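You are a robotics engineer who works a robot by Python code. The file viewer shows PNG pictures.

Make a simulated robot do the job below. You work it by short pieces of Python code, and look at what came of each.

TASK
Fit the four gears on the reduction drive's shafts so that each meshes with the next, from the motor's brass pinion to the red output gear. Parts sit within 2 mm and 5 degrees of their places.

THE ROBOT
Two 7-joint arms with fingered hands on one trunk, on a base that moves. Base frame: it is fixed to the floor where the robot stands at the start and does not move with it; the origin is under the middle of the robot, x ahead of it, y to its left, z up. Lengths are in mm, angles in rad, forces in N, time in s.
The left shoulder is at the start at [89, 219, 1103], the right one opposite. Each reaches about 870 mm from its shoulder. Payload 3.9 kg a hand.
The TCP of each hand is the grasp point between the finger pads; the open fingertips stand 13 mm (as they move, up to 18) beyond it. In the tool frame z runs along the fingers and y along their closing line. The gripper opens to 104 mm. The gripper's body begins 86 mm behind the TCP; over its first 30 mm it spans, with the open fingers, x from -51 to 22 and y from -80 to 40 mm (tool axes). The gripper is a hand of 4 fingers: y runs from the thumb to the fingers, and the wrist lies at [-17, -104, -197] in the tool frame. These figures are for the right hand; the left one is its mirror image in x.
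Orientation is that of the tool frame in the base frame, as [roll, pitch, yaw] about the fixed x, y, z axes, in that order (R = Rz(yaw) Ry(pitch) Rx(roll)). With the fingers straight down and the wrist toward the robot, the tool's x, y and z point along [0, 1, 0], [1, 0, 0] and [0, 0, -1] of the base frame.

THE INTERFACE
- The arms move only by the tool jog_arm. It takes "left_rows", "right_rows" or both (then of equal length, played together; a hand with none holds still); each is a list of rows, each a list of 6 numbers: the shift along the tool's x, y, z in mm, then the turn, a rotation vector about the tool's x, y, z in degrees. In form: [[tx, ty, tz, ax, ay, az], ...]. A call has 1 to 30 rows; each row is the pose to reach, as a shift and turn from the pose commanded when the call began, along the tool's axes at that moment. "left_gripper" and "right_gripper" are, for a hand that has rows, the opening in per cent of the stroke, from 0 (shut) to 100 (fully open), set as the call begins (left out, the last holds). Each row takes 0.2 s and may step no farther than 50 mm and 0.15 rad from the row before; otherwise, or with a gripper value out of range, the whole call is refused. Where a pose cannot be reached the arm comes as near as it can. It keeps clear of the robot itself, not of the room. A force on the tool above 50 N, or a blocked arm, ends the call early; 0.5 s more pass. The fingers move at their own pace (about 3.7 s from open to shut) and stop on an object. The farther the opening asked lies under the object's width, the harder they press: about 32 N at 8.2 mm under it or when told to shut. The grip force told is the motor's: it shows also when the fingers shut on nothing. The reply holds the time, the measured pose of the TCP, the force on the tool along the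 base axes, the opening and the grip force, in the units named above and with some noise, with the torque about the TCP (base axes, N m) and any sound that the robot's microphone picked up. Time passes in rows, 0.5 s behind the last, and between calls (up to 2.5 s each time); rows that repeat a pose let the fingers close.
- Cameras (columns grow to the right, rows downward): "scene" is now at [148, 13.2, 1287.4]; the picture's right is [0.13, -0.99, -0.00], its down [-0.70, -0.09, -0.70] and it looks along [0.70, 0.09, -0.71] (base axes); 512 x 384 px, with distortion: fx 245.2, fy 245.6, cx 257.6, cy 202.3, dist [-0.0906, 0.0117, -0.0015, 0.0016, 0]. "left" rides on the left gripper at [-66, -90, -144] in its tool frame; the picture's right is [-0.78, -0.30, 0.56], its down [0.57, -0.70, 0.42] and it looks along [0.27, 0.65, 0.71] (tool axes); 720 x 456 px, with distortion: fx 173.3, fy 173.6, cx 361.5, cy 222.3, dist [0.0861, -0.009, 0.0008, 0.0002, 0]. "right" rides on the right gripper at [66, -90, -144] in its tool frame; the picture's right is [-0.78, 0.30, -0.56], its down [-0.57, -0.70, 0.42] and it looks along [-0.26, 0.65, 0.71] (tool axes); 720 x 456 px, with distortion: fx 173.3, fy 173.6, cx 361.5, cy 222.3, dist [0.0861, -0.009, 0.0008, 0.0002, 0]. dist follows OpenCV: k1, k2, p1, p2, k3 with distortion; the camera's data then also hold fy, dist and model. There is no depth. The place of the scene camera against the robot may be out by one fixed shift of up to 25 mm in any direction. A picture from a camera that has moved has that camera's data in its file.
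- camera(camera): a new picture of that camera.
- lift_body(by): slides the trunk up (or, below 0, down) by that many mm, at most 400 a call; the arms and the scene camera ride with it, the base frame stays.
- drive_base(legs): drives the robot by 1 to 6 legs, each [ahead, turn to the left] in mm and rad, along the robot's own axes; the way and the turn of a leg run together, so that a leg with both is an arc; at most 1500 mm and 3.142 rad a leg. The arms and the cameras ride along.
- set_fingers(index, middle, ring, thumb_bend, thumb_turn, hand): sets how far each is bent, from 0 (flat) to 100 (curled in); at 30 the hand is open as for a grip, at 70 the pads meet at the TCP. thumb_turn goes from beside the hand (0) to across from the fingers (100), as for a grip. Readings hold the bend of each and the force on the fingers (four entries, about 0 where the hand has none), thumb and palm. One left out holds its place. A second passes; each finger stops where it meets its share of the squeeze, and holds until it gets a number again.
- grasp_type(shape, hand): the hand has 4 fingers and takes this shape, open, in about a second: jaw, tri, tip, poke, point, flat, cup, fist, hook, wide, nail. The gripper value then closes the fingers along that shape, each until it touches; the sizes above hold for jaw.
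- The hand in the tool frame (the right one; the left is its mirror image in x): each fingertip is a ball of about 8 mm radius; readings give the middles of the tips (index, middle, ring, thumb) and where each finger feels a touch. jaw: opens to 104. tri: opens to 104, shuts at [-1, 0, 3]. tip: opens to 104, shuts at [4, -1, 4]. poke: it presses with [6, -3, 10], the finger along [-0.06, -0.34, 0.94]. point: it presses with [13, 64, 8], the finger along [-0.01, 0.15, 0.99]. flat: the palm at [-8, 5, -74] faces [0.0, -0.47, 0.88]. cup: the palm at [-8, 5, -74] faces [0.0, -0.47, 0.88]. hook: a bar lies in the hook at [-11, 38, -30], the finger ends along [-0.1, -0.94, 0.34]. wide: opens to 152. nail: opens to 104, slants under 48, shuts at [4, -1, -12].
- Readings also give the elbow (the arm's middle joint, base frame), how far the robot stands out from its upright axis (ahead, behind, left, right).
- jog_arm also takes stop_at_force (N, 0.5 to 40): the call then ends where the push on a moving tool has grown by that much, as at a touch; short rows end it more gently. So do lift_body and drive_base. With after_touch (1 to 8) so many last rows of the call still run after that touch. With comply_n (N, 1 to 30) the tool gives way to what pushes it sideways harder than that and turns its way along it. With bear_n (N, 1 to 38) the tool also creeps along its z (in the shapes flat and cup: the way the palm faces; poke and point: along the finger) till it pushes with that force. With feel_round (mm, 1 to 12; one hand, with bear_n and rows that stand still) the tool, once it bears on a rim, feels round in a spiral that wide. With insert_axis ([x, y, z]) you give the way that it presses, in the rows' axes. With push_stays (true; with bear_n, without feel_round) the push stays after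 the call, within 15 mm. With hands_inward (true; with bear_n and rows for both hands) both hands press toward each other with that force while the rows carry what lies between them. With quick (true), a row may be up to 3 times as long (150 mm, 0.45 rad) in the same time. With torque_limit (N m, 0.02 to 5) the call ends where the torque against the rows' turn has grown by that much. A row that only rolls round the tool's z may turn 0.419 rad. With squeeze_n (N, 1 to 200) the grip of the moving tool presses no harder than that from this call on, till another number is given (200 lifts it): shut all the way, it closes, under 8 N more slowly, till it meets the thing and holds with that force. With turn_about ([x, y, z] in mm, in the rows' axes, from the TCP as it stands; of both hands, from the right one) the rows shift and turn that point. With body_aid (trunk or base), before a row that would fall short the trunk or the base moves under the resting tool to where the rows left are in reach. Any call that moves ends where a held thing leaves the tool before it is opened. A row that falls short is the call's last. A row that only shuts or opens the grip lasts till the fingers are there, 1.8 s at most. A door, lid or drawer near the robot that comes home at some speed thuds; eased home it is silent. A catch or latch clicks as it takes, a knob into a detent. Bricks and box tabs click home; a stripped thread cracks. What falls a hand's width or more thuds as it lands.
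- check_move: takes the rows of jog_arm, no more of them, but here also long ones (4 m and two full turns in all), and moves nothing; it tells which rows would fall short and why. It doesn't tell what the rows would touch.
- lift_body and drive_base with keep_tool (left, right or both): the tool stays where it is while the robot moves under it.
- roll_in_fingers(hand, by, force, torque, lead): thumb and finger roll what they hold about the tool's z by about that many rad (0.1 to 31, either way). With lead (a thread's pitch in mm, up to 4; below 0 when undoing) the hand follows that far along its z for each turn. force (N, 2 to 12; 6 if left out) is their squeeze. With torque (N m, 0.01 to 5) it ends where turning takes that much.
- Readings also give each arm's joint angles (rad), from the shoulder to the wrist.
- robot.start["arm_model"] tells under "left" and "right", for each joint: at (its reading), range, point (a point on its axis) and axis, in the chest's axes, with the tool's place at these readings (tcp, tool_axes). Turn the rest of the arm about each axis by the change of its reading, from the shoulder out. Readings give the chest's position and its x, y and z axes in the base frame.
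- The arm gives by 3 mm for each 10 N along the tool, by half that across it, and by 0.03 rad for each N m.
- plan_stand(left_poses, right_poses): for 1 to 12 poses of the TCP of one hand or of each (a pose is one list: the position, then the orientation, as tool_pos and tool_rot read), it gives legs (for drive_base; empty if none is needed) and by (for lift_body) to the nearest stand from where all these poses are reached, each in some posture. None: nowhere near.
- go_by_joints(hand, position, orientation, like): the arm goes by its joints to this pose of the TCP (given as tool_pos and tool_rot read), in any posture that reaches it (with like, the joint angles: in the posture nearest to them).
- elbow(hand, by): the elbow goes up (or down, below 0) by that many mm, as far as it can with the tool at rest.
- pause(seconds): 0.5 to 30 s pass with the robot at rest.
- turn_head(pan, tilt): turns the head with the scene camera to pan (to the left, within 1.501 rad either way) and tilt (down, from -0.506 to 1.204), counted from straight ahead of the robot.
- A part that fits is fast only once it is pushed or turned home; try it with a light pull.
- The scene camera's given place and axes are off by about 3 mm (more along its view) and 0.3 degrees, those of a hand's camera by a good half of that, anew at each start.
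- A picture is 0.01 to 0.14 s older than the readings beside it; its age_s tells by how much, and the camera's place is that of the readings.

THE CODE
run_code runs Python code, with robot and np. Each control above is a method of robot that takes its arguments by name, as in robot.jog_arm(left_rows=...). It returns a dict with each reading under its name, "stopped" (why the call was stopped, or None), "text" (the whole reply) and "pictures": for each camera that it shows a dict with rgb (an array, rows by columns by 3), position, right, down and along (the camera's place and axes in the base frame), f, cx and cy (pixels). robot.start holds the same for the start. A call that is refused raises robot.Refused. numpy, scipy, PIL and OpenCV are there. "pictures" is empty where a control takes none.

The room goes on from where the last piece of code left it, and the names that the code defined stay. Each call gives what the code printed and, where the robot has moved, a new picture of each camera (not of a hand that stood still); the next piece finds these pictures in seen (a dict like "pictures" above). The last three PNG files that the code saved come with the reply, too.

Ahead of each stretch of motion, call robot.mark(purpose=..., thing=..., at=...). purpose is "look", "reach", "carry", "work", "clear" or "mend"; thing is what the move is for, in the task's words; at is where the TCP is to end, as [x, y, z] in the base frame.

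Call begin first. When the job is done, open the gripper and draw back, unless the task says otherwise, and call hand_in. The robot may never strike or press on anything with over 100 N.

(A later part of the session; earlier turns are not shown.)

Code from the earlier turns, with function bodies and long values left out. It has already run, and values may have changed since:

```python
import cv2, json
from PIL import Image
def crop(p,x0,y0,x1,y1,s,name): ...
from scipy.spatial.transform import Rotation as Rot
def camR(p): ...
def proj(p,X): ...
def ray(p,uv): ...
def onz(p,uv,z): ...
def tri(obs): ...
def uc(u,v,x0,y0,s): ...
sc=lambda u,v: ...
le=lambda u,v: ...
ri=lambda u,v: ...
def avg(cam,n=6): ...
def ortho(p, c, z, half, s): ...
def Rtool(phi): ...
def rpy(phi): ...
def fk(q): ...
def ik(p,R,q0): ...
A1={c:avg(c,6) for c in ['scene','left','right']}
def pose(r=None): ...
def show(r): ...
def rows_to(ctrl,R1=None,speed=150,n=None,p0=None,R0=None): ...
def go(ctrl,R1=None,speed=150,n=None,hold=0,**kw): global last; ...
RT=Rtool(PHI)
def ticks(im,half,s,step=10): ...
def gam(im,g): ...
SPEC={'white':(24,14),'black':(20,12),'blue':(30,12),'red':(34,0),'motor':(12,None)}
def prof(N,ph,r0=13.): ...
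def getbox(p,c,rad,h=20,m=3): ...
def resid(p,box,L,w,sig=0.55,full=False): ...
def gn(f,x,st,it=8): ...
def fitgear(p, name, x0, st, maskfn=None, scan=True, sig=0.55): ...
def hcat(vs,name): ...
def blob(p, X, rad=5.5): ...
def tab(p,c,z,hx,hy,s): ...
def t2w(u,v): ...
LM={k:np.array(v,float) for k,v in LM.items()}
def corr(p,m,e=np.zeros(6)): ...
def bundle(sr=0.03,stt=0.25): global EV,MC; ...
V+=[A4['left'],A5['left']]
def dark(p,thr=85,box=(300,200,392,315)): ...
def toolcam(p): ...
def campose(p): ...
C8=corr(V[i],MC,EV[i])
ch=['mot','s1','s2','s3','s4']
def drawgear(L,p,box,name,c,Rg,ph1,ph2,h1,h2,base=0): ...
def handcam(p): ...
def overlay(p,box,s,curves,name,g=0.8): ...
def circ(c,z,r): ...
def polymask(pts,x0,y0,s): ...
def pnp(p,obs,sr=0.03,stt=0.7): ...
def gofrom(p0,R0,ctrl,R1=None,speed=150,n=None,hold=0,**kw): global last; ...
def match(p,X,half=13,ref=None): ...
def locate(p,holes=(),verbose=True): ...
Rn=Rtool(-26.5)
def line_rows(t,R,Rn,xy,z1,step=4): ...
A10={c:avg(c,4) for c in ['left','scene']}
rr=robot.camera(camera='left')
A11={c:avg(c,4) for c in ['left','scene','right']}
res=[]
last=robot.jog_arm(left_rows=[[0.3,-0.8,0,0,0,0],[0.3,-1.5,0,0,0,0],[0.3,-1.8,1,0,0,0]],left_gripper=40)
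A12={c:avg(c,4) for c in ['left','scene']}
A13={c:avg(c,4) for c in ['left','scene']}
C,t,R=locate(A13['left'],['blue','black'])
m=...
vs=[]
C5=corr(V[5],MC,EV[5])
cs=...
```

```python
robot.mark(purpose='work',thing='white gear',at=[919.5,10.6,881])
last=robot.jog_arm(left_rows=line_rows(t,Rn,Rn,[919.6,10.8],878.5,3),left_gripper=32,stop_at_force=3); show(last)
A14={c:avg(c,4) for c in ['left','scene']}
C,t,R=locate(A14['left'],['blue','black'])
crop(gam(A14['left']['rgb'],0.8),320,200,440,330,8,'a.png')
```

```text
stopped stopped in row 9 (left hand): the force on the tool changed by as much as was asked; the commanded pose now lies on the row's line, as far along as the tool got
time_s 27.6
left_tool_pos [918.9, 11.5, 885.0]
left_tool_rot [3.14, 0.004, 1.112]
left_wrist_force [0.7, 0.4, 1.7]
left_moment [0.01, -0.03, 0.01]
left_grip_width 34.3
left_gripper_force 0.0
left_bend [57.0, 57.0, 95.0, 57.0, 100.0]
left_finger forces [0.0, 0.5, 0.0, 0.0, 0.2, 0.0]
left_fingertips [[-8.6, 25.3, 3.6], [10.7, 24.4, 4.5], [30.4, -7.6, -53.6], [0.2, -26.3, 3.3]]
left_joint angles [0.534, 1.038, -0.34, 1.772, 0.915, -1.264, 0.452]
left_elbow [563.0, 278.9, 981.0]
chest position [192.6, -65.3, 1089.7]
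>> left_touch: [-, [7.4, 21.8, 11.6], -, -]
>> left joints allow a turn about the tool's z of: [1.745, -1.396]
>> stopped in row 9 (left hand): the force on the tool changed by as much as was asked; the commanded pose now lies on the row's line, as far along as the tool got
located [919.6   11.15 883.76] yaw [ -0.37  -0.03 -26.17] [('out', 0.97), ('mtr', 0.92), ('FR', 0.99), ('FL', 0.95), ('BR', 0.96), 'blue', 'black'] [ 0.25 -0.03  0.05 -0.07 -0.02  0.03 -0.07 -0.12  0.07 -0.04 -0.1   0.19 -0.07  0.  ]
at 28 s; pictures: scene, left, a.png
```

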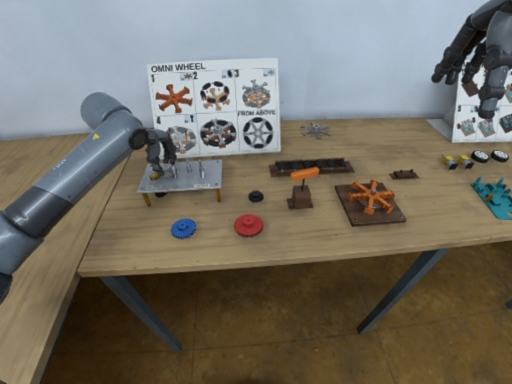

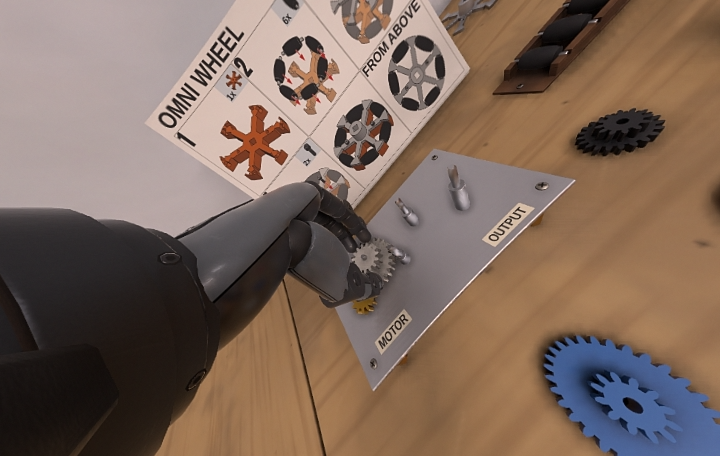

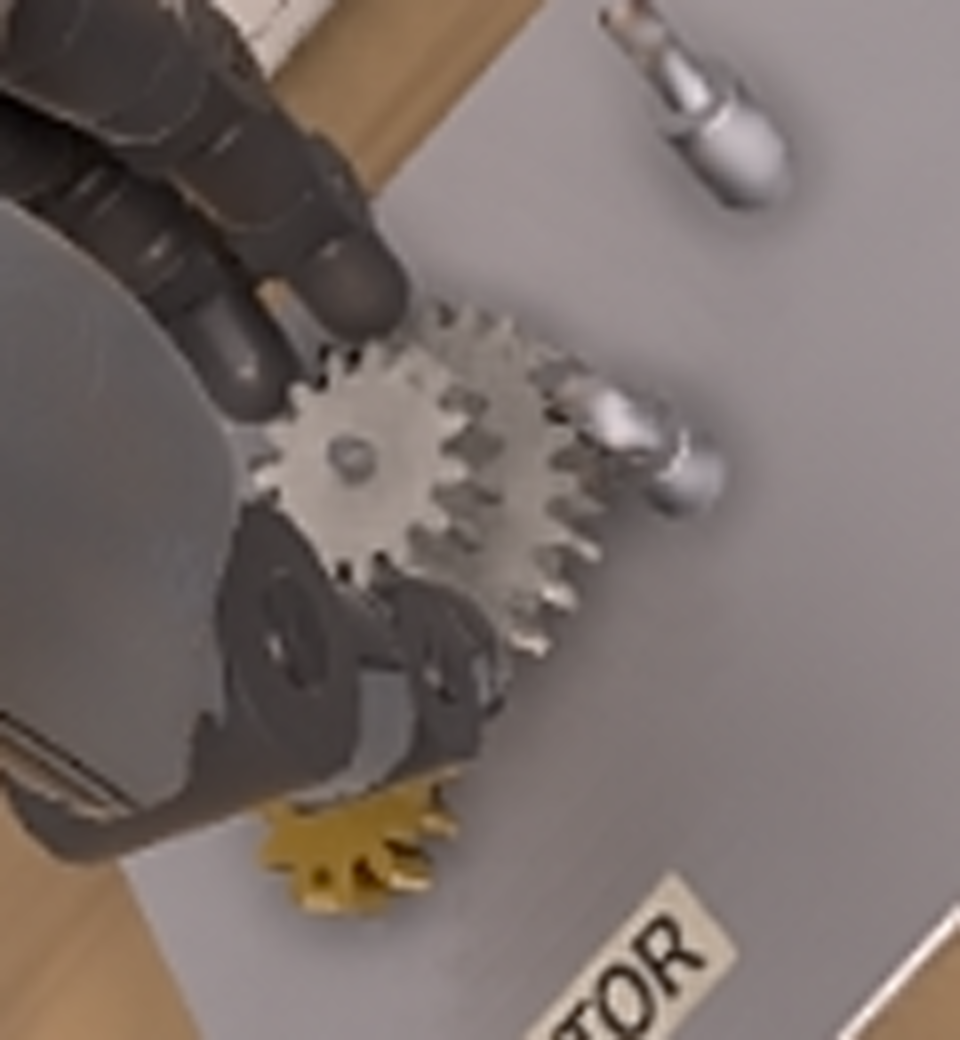

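```python
C14=C
last=robot.jog_arm(left_rows=[[0,0,0,0,0,0]]*4,bear_n=8); show(last)
A15={c:avg(c,4) for c in ['left','scene']}
C,t,R=locate(A15['left'],['blue','black'])
C13=locate(A13['left'],['blue','black'],False)[0]
hcat([ticks(gam(ortho(q,LM['s1'],881,32,9),0.9),32,9) for q in (C13,C14,C)],'a.png')
```

```text
stopped None
time_s 28.8
left_tool_pos [919.3, 11.2, 884.5]
left_tool_rot [3.134, 0.002, 1.113]
left_wrist_force [0.4, 0.9, 6.9]
left_moment [0.01, -0.05, 0.04]
left_grip_width 34.1
left_gripper_force 0.1
left_bend [57.0, 58.0, 95.0, 57.0, 100.0]
left_finger forces [0.4, 4.0, 0.1, 0.1, 2.6, 0.0]
left_fingertips [[-8.6, 25.3, 3.6], [10.8, 24.2, 2.6], [30.4, -7.6, -53.6], [0.2, -26.3, 3.3]]
left_joint angles [0.532, 1.037, -0.342, 1.772, 0.908, -1.257, 0.452]
left_elbow [563.1, 277.3, 980.7]
chest position [191.8, -64.9, 1089.9]
>> left_mean force: [0.16, 0.09, 5.62]
>> left_touch: [[-4.3, 26.4, 13.2], [7.8, 22.3, 12.0], -, [-0.6, -25.7, 11.3]]
>> right_mean force: [0.06, 0.09, 0.25]
>> left joints allow a turn about the tool's z of: [1.745, -1.396]
located [919.93  10.88 883.25] yaw [ -0.34  -0.36 -26.2 ] [('out', 0.97), ('mtr', 0.9), ('FR', 0.99), ('FL', 0.96), ('BR', 0.96), 'blue', 'black'] [ 0.28 -0.07  0.09 -0.   -0.07  0.07 -0.02  0.02  0.01  0.02 -0.01  0.04 -0.21 -0.1 ]
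at 29 s; pictures: scene, a.png
```

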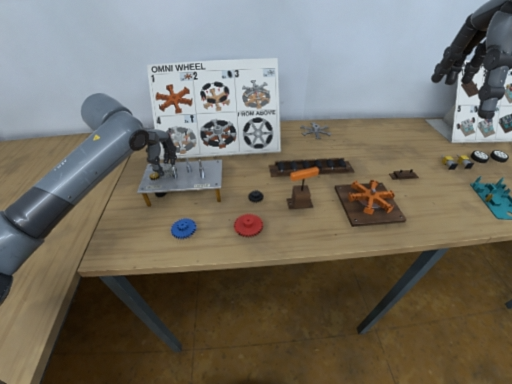

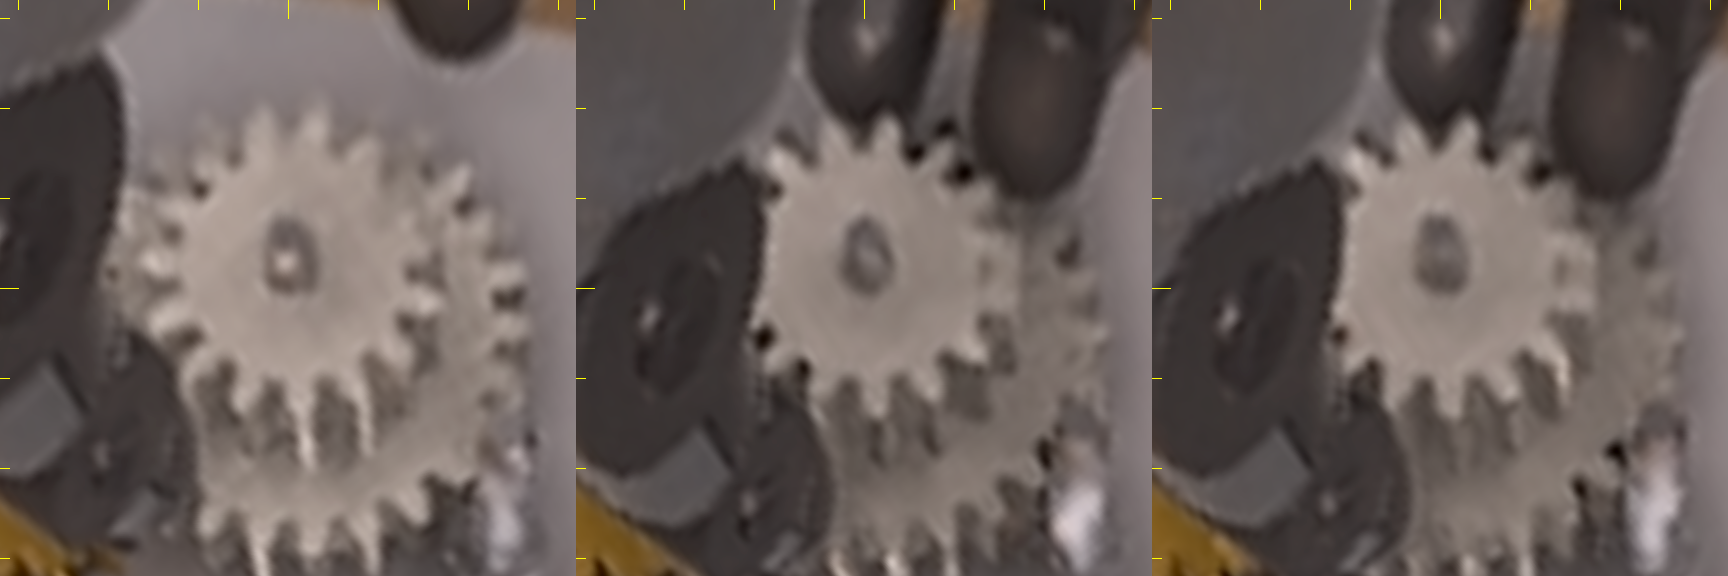

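```python
C15=C
robot.mark(purpose='clear',thing='white gear',at=[912,8,955])
show(gofrom(t,Rn,[[919.5,11,935],[912,8,955]],RT,speed=90,left_gripper=36))
A16={c:avg(c,4) for c in ['left','scene']}
C,t,R=locate(A16['left'],['blue','black']); C16=C
cs=[circ(LM['mot'],870.7,14),circ(LM['s1'],880.7,16),circ(LM['s1'],870.7,26),circ(LM['s1'],885.4,3)]
for j,k in enumerate(ch[1:]):
    if j: cs+=[circ(LM[k],860.6,6),circ(LM[k],862.7+10*j,6),circ(LM[k],LM[k][2],3)]
overlay(C15,[340,150,480,320],7,cs,'a.png')
overlay(C16,[360,180,500,320],8,cs,'b.png')
```

```text
stopped None
time_s 30.2
left_tool_pos [910.6, 8.5, 949.8]
left_tool_rot [3.137, 0.005, 1.187]
left_wrist_force [0.5, -0.9, 0.3]
left_moment [0.0, 0.02, 0.0]
left_grip_width 37.1
left_gripper_force 0.0
left_bend [56.0, 55.0, 95.0, 55.0, 100.0]
left_finger forces [0.1, 0.1, 0.0, 0.0, 0.0, 0.0]
left_fingertips [[-9.3, 27.1, 4.8], [10.4, 26.6, 3.3], [30.4, -7.6, -53.6], [-0.3, -27.3, 3.1]]
left_joint angles [0.625, 1.072, -0.3, 1.826, 0.941, -1.415, 0.552]
left_elbow [576.6, 273.0, 1001.8]
chest position [191.2, -65.8, 1090.9]
>> left joints allow a turn about the tool's z of: [1.92, -2.618]
located [911.6    8.45 948.98] yaw [ -0.31  -0.26 -22.04] [('out', 0.99), ('mtr', 0.95), ('FR', 0.97), ('FL', 0.95), ('BR', 0.97), 'blue', 'black'] [ 0.1  -0.02  0.02 -0.06 -0.1   0.    0.   -0.16  0.15 -0.09 -0.17  0.15  0.1   0.13]
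at 30 s; pictures: scene, left, a.png, b.png
```

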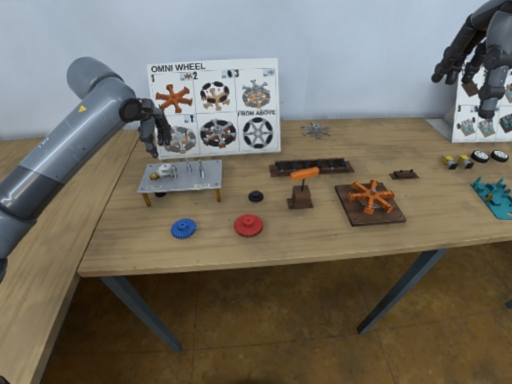

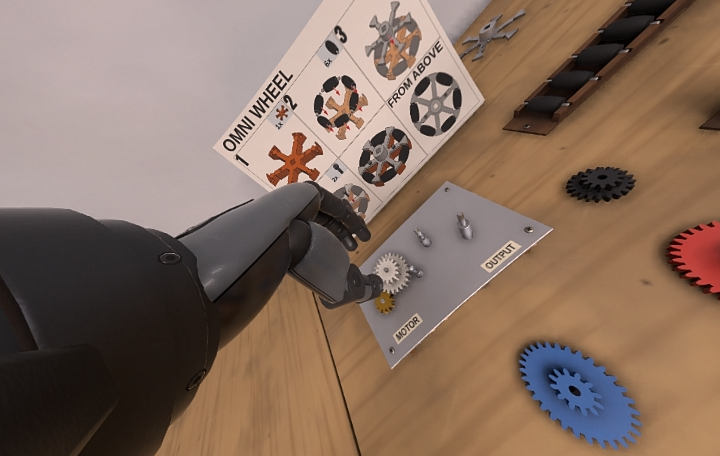

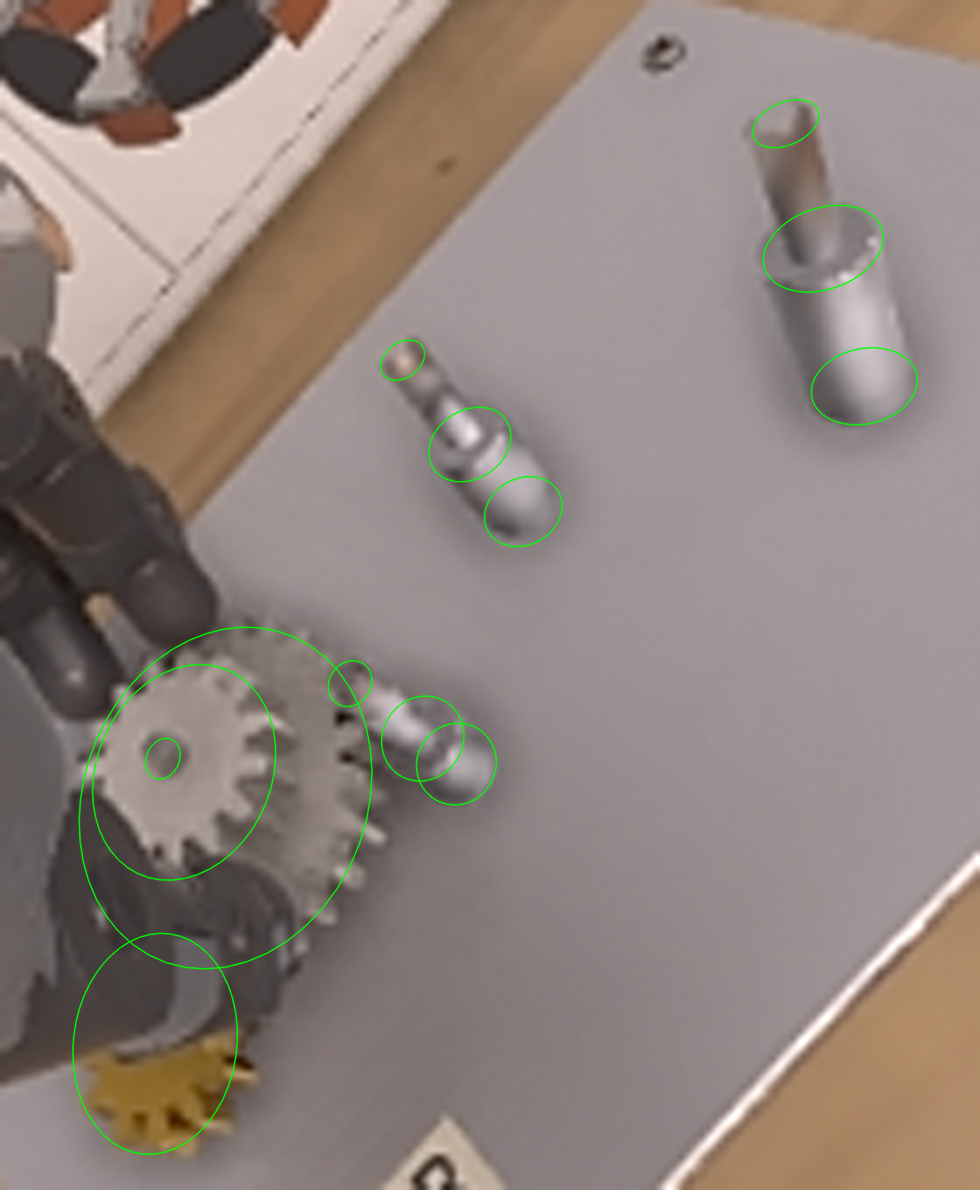

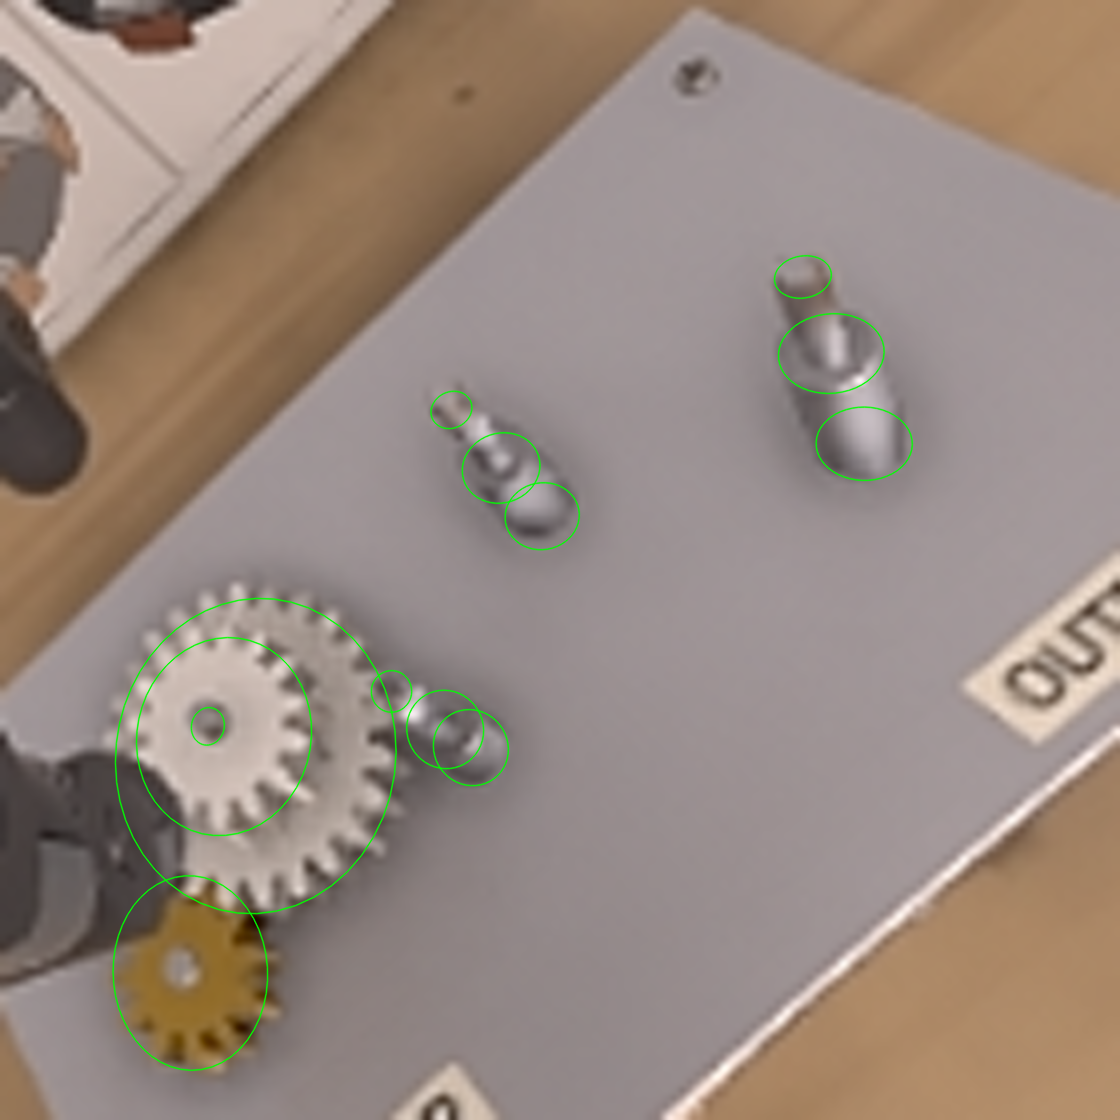

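```python
a=[ticks(gam(ortho(C16,[914,22],870.7,45,10),0.9),45,10),ticks(gam(ortho(C8,LM['mot'],870,18,25),0.9),18,25)]
hcat(a,'a.png')
hcat([ticks(gam(ortho(C15,LM['blue'],816.6,20,14),0.7),20,14),ticks(gam(ortho(C16,LM['black'],816.6,20,14),0.45),20,14),ticks(gam(ortho(C16,LM['s1'],881,20,14),1.2),20,14)],'b.png')
m16=polymask([(90,720),(130,620),(240,560),(350,600),(370,720),(420,790),(400,870),(300,930),(240,920),(230,870),(200,860),(190,790),(140,740)],360,180,8)
m15=polymask([(85,750),(130,690),(220,660),(240,610),(320,630),(330,720),(390,810),(380,900),(310,930),(290,880),(230,845),(160,850)],340,150,7)
vs=[]
for Cq,mm in ((C15,m15),(C13,m),(C16,m16)):
    x,e,v=fitgear(Cq,'white',[920,10.3,863,0.03,0.06,8,18,0,0],[.3,.3,0,.01,.02,0,0,0,0],mm,scan=False);vs.append(v)
    d=np.r_[x[:2],876]-Cq['position']; print(x[:3],np.degrees(x[3:5]),e,'dxy/dz',d[:2]/d[2])
hcat(vs,'c.png')
```

```text
[919.95  10.3  863.  ] [2.02 1.89] 7.876962645827243 dxy/dz [-0.73 -0.12]
[919.6    9.95 863.  ] [2.18 3.59] 10.7661880780707 dxy/dz [-0.66 -0.09]
[919.34   9.9  863.  ] [1.42 1.42] 11.466511592405046 dxy/dz [-0.54 -0.13]
at 30 s; pictures: a.png, b.png, c.png
```

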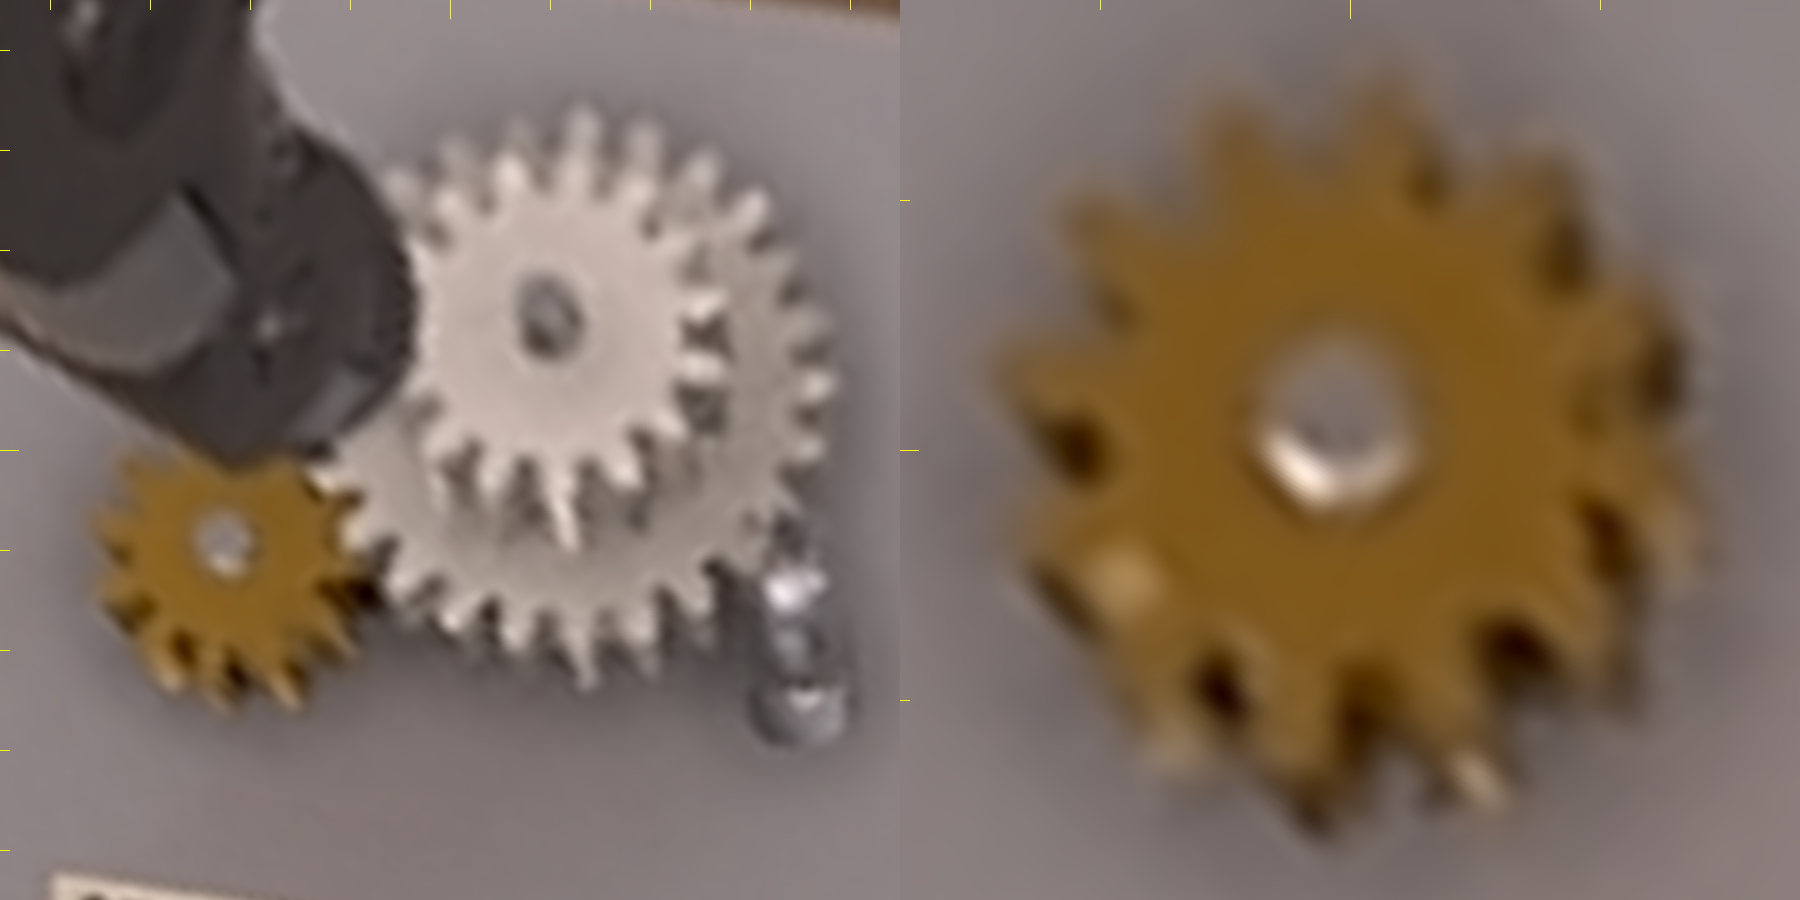

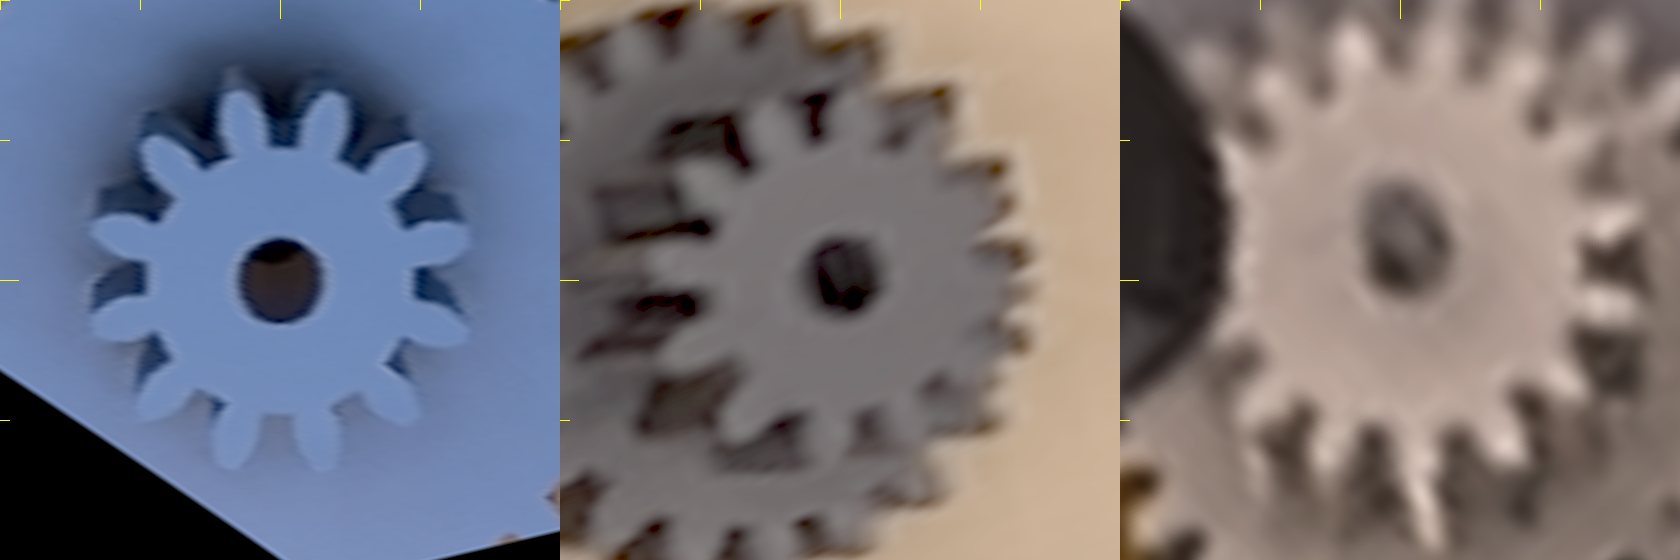

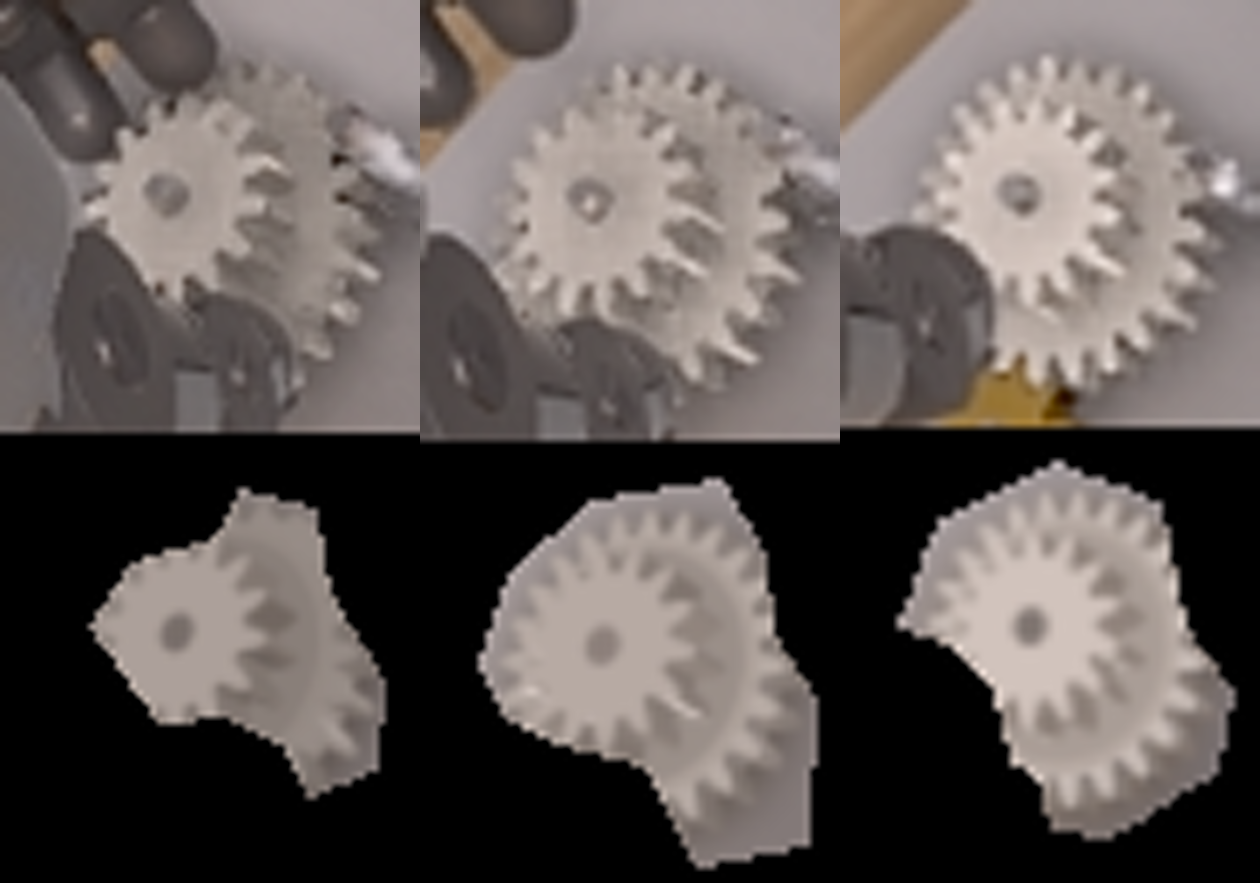

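```python
def count(p,c,z,rs,ns=range(9,40)):
    a=np.linspace(0,2*np.pi,720,endpoint=False); out=[]
    for r_ in rs:
        uv=proj(p,np.c_[c[0]+r_*np.cos(a),c[1]+r_*np.sin(a),np.full(720,z)]).astype(np.float32)
        s=cv2.remap(p['rgb'].astype(np.float32),uv[None,:,0],uv[None,:,1],cv2.INTER_CUBIC)[0]
        F=np.linalg.norm(np.fft.rfft(s,axis=0),axis=1)/360; o=sorted(ns,key=lambda n:-F[n])[:2]
        out.append((r_,[(n,round(float(F[n]),1)) for n in o]))
    return out
C1=corr(V[1],MC,EV[1]);C2=corr(V[2],MC,EV[2])
print('white',count(C2,LM['white'],806.6,[23,24,25,26]),count(C2,LM['white'],816.6,[14,15]))
print('blue',count(C16,LM['blue'],806.6,[28,29,30,31]),count(C16,LM['blue'],816.6,[12]))
print('black',count(C1,LM['black'],806.6,[19,20,21]),count(C1,LM['black'],816.6,[11,12]),count(C16,LM['black'],816.6,[11,12]))
print('red',count(C1,LM['red'],806.6,[33,34,35,36]))
```

```text
white [(23, [(25, 42.6), (24, 13.3)]), (24, [(25, 67.1), (24, 18.6)]), (25, [(25, 79.3), (24, 17.7)]), (26, [(25, 72.0), (22, 13.5)])] [(14, [(15, 79.0), (14, 25.3)]), (15, [(15, 73.5), (14, 21.1)])]
blue [(28, [(30, 52.0), (29, 15.8)]), (29, [(30, 65.7), (29, 20.1)]), (30, [(30, 61.0), (29, 21.3)]), (31, [(30, 48.1), (29, 17.5)])] [(12, [(12, 64.3), (11, 28.0)])]
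black [(19, [(20, 22.7), (19, 22.2)]), (20, [(20, 28.7), (19, 25.6)]), (21, [(20, 26.7), (19, 21.2)])] [(11, [(12, 15.9), (13, 4.6)]), (12, [(12, 16.7), (11, 4.5)])] [(11, [(12, 32.5), (11, 13.4)]), (12, [(12, 31.2), (11, 16.0)])]
red [(33, [(35, 11.9), (10, 3.1)]), (34, [(35, 16.7), (34, 5.9)]), (35, [(35, 15.9), (34, 5.1)]), (36, [(35, 11.9), (38, 3.6)])]
at 30 s; pictures: none, as the robot has not moved
```

```python
SPEC.update(white=(25,15),red=(35,0))
def prof(N,ph,r0=13.):
    if N==0:
        a=np.linspace(0,2*np.pi,48,endpoint=False); return np.stack([r0*np.cos(a),r0*np.sin(a)],1)
    r=np.array([N-2.5,N,N+1.85,N+1.85,N,N-2.5]); wr=1.5 if N<17 else 1.8; w=np.array([-wr,-1.45,-.6,.6,1.45,wr])
    a=(ph+2*np.pi*np.arange(N)[:,None]/N+(w/r)[None]).ravel(); r=np.tile(r,N)
    return np.stack([r*np.cos(a),r*np.sin(a)],1)
vs=[]
for Cq,mm in ((C15,m15),(C13,m),(C16,m16)):
    x,e,v=fitgear(Cq,'white',[920,10.3,863,0.03,0.06,8,18,0,0],[.3,.3,0,.01,.02,0,0,0,0],mm);vs.append(v)
    d=np.r_[x[:2],876]-Cq['position']; print(x[:3],np.degrees(x[3:5]),e,'dxy/dz',d[:2]/d[2]); XW=x
    x,e,v=fitgear(Cq,'white',x,[.3,.3,.3,.01,.02,0,0,0,0],mm,scan=False);print('    free z',x[:3],e)
hcat(vs,'c.png')
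def side(p,c,z0,z1,half=10,s=8):
    d=np.array(c[:2])-p['position'][:2]; d/=np.linalg.norm(d); l=np.array([d[1],-d[0]])
    U,Z=np.meshgrid((np.arange(2*half*s)+.5)/s-half,z1-(np.arange(int((z1-z0)*s*.7))+.5)/s/.7)
    uv=proj(p,np.c_[c[0]+U.ravel()*l[0],c[1]+U.ravel()*l[1],Z.ravel()]).astype(np.float32)
    im=gam(cv2.remap(p['rgb'].astype(np.float32),uv[:,0].reshape(U.shape),uv[:,1].reshape(U.shape),cv2.INTER_CUBIC),1.0)
    for u in (-6,-3,3,6): im[::6,int((half+u)*s)]=(0,255,0)
    cv2.putText(im,str(int(np.degrees(np.arctan2(d[1],d[0])))),(2,14),0,.5,(0,0,255)); return im
Cs=[corr(V[i],MC,EV[i]) for i in (2,3,4,5)]+[C8,C13,C15,C16]
Image.fromarray(np.vstack([np.hstack([side(q,LM[k],852,LM[k][2]+6,10,10) for q in Cs]) for k in ('s1','s2','s3')])).save('a.png')
Image.fromarray(np.hstack([side(q,LM['s4'],852,922,10,10) for q in Cs+[C1]])).save('b.png')
```

```text
[920.68  10.84 863.  ] [11.37 16.44] 6.838700413639139 dxy/dz [-0.74 -0.12]
    free z [920.56  10.82 863.15] 6.770191693856591
[920.55  10.69 863.  ] [11.06 15.33] 9.515091628478562 dxy/dz [-0.67 -0.1 ]
    free z [920.55  10.69 863.  ] 9.513401688807727
[920.33  10.51 863.  ] [10.47 15.72] 9.544199890116499 dxy/dz [-0.54 -0.13]
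    free z [920.22  10.5  863.25] 9.540395480068675
at 30 s; pictures: c.png, a.png, b.png
```

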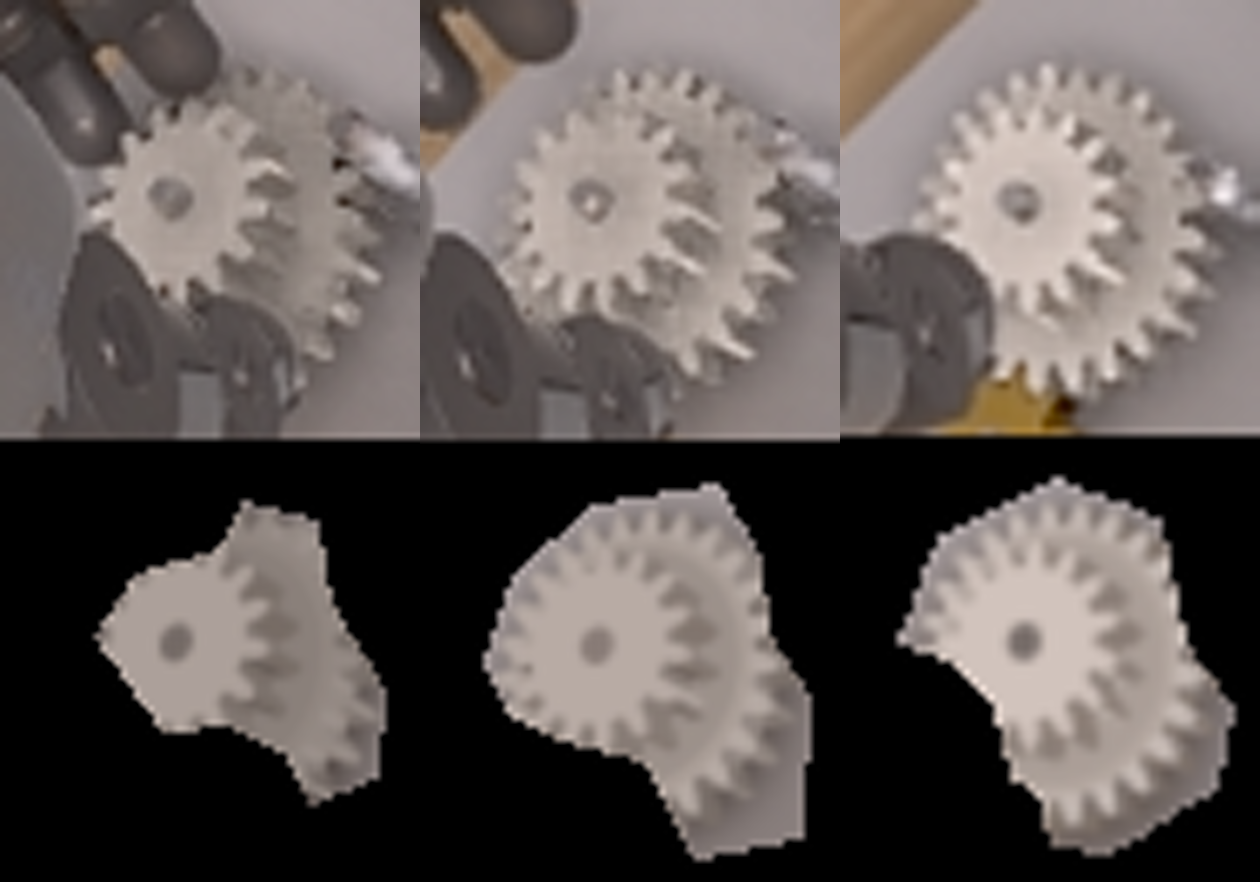

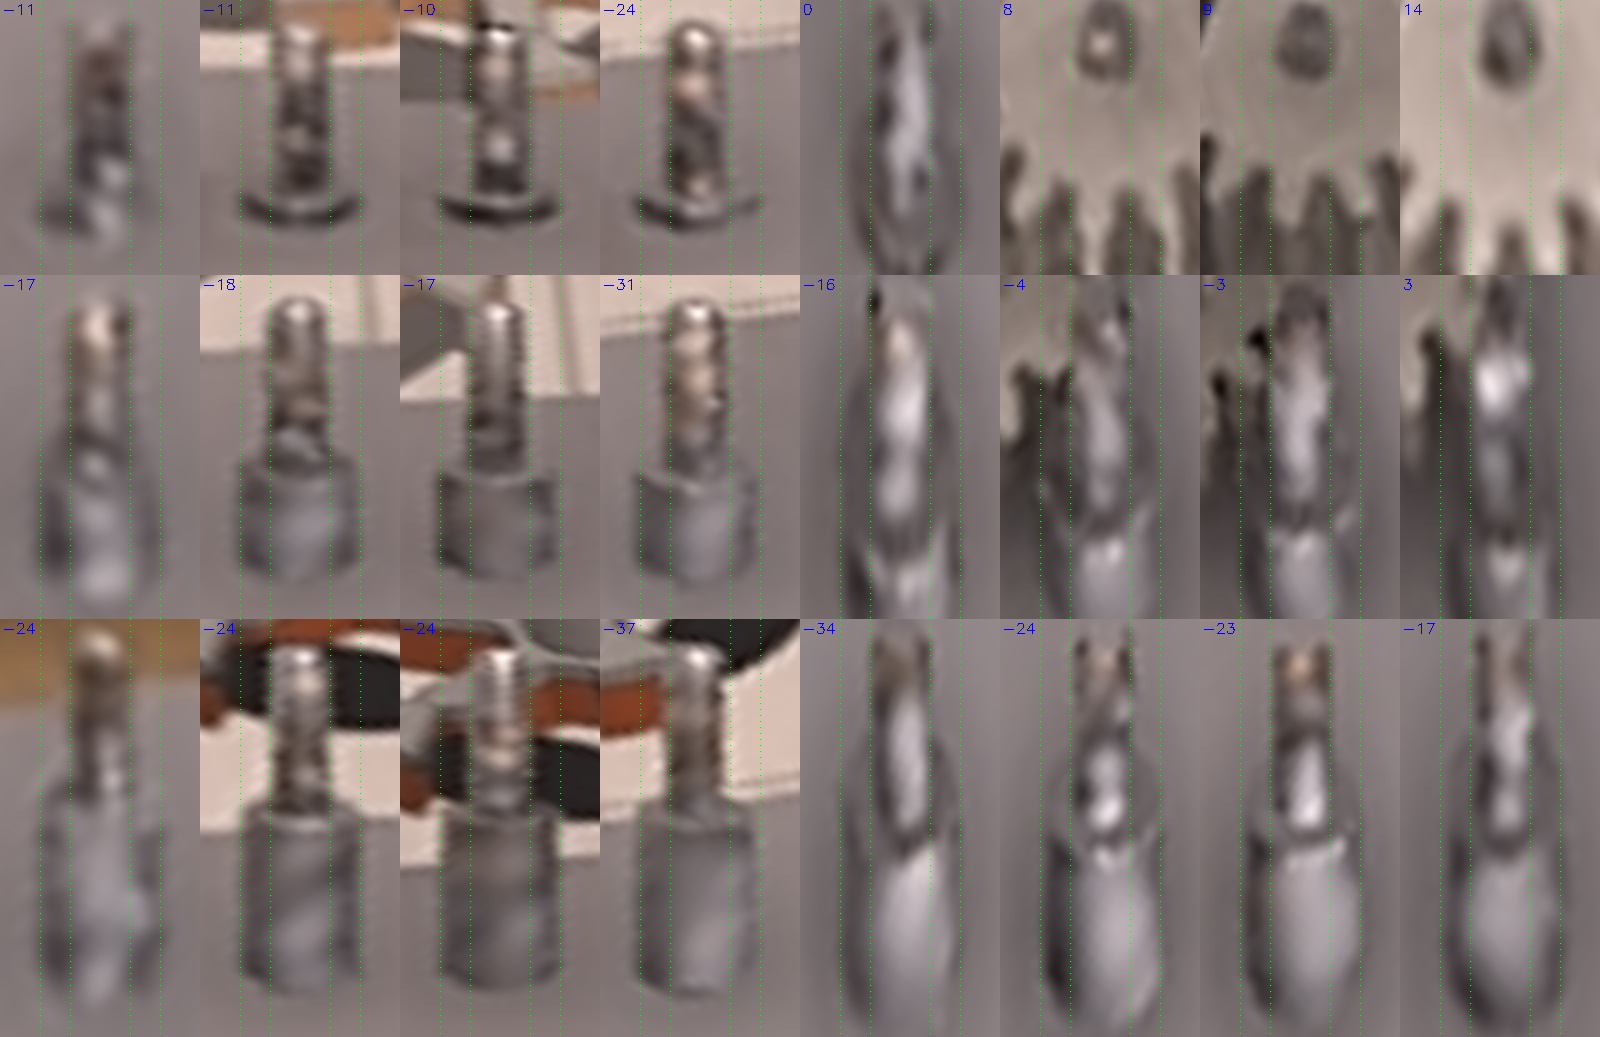

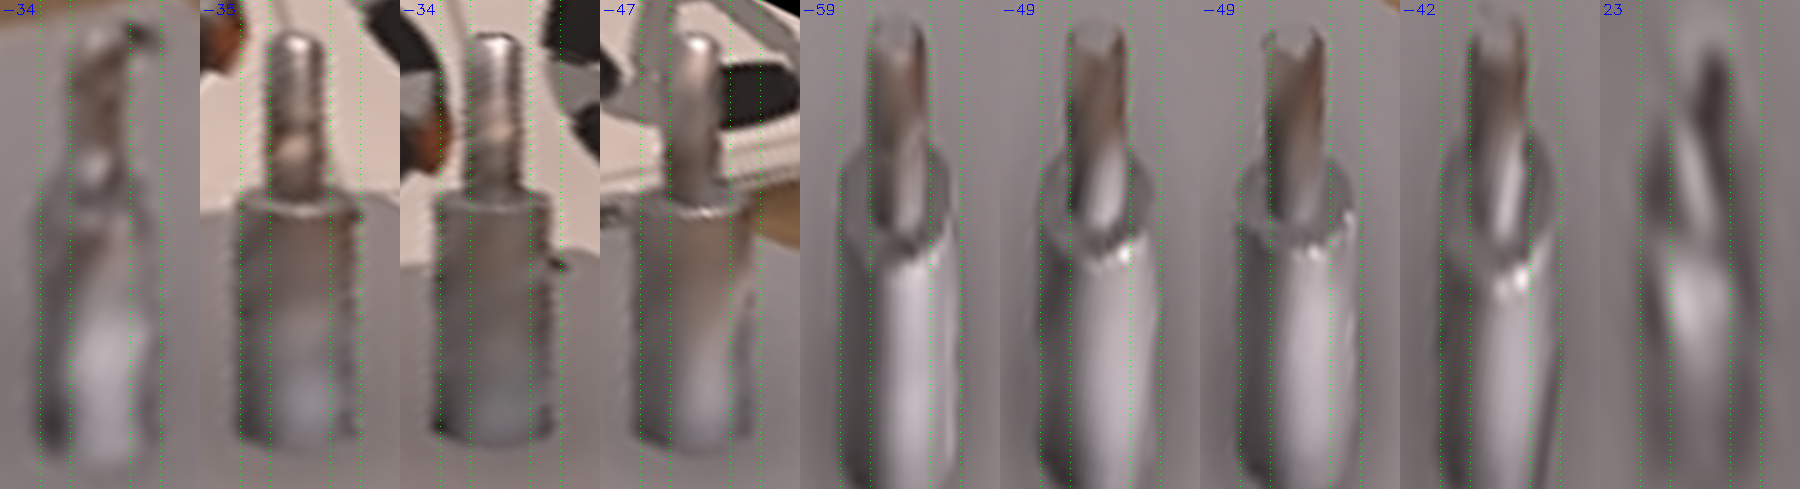

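```python
SH={'white':np.array([920.1,10.6,863.5]),'black':np.array([893.8,-12.7,873.5]),'blue':np.array([909.0,-51.9,883.5]),'red':np.array([875.9,-85.7,893.5])}
print('T-handle',tri([(C1,(518,204)),(A1['scene'],(319,171))])[0],tri([(C1,(498,237)),(A1['scene'],(291,177))])[0])
g=LM['black']
robot.mark(purpose='reach',thing='black gear',at=[g[0],g[1],819])
show(gofrom(t,R,[[875,-100,962],[g[0],g[1],950],[g[0],g[1],852]],RT,speed=170,left_gripper=33))
A17={c:avg(c,4) for c in ['left','scene']}
crop(gam(A17['left']['rgb'],0.55),330,215,430,315,10,'a.png')
```

```text
T-handle [ 776.91 -374.26  899.41] [ 766.9  -297.69  904.48]
stopped None
time_s 33.2
left_tool_pos [823.3, -220.7, 853.7]
left_tool_rot [3.141, -0.002, 1.188]
left_wrist_force [-1.3, 0.2, -0.5]
left_moment [0.0, 0.02, 0.01]
left_grip_width 35.6
left_gripper_force 0.1
left_bend [56.0, 57.0, 95.0, 56.0, 100.0]
left_finger forces [0.1, 0.0, 0.0, 0.0, 0.1, 0.1]
left_fingertips [[-9.2, 25.2, 4.3], [11.7, 25.2, 3.2], [30.4, -7.6, -53.6], [-0.5, -26.1, 3.0]]
left_joint angles [0.827, 0.646, -0.801, 1.775, 0.52, -1.457, 0.998]
left_elbow [603.8, 144.9, 951.2]
chest position [191.3, -65.8, 1090.9]
>> left joints allow a turn about the tool's z of: [2.269, -2.094]
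at 33 s; pictures: scene, left, a.png
```

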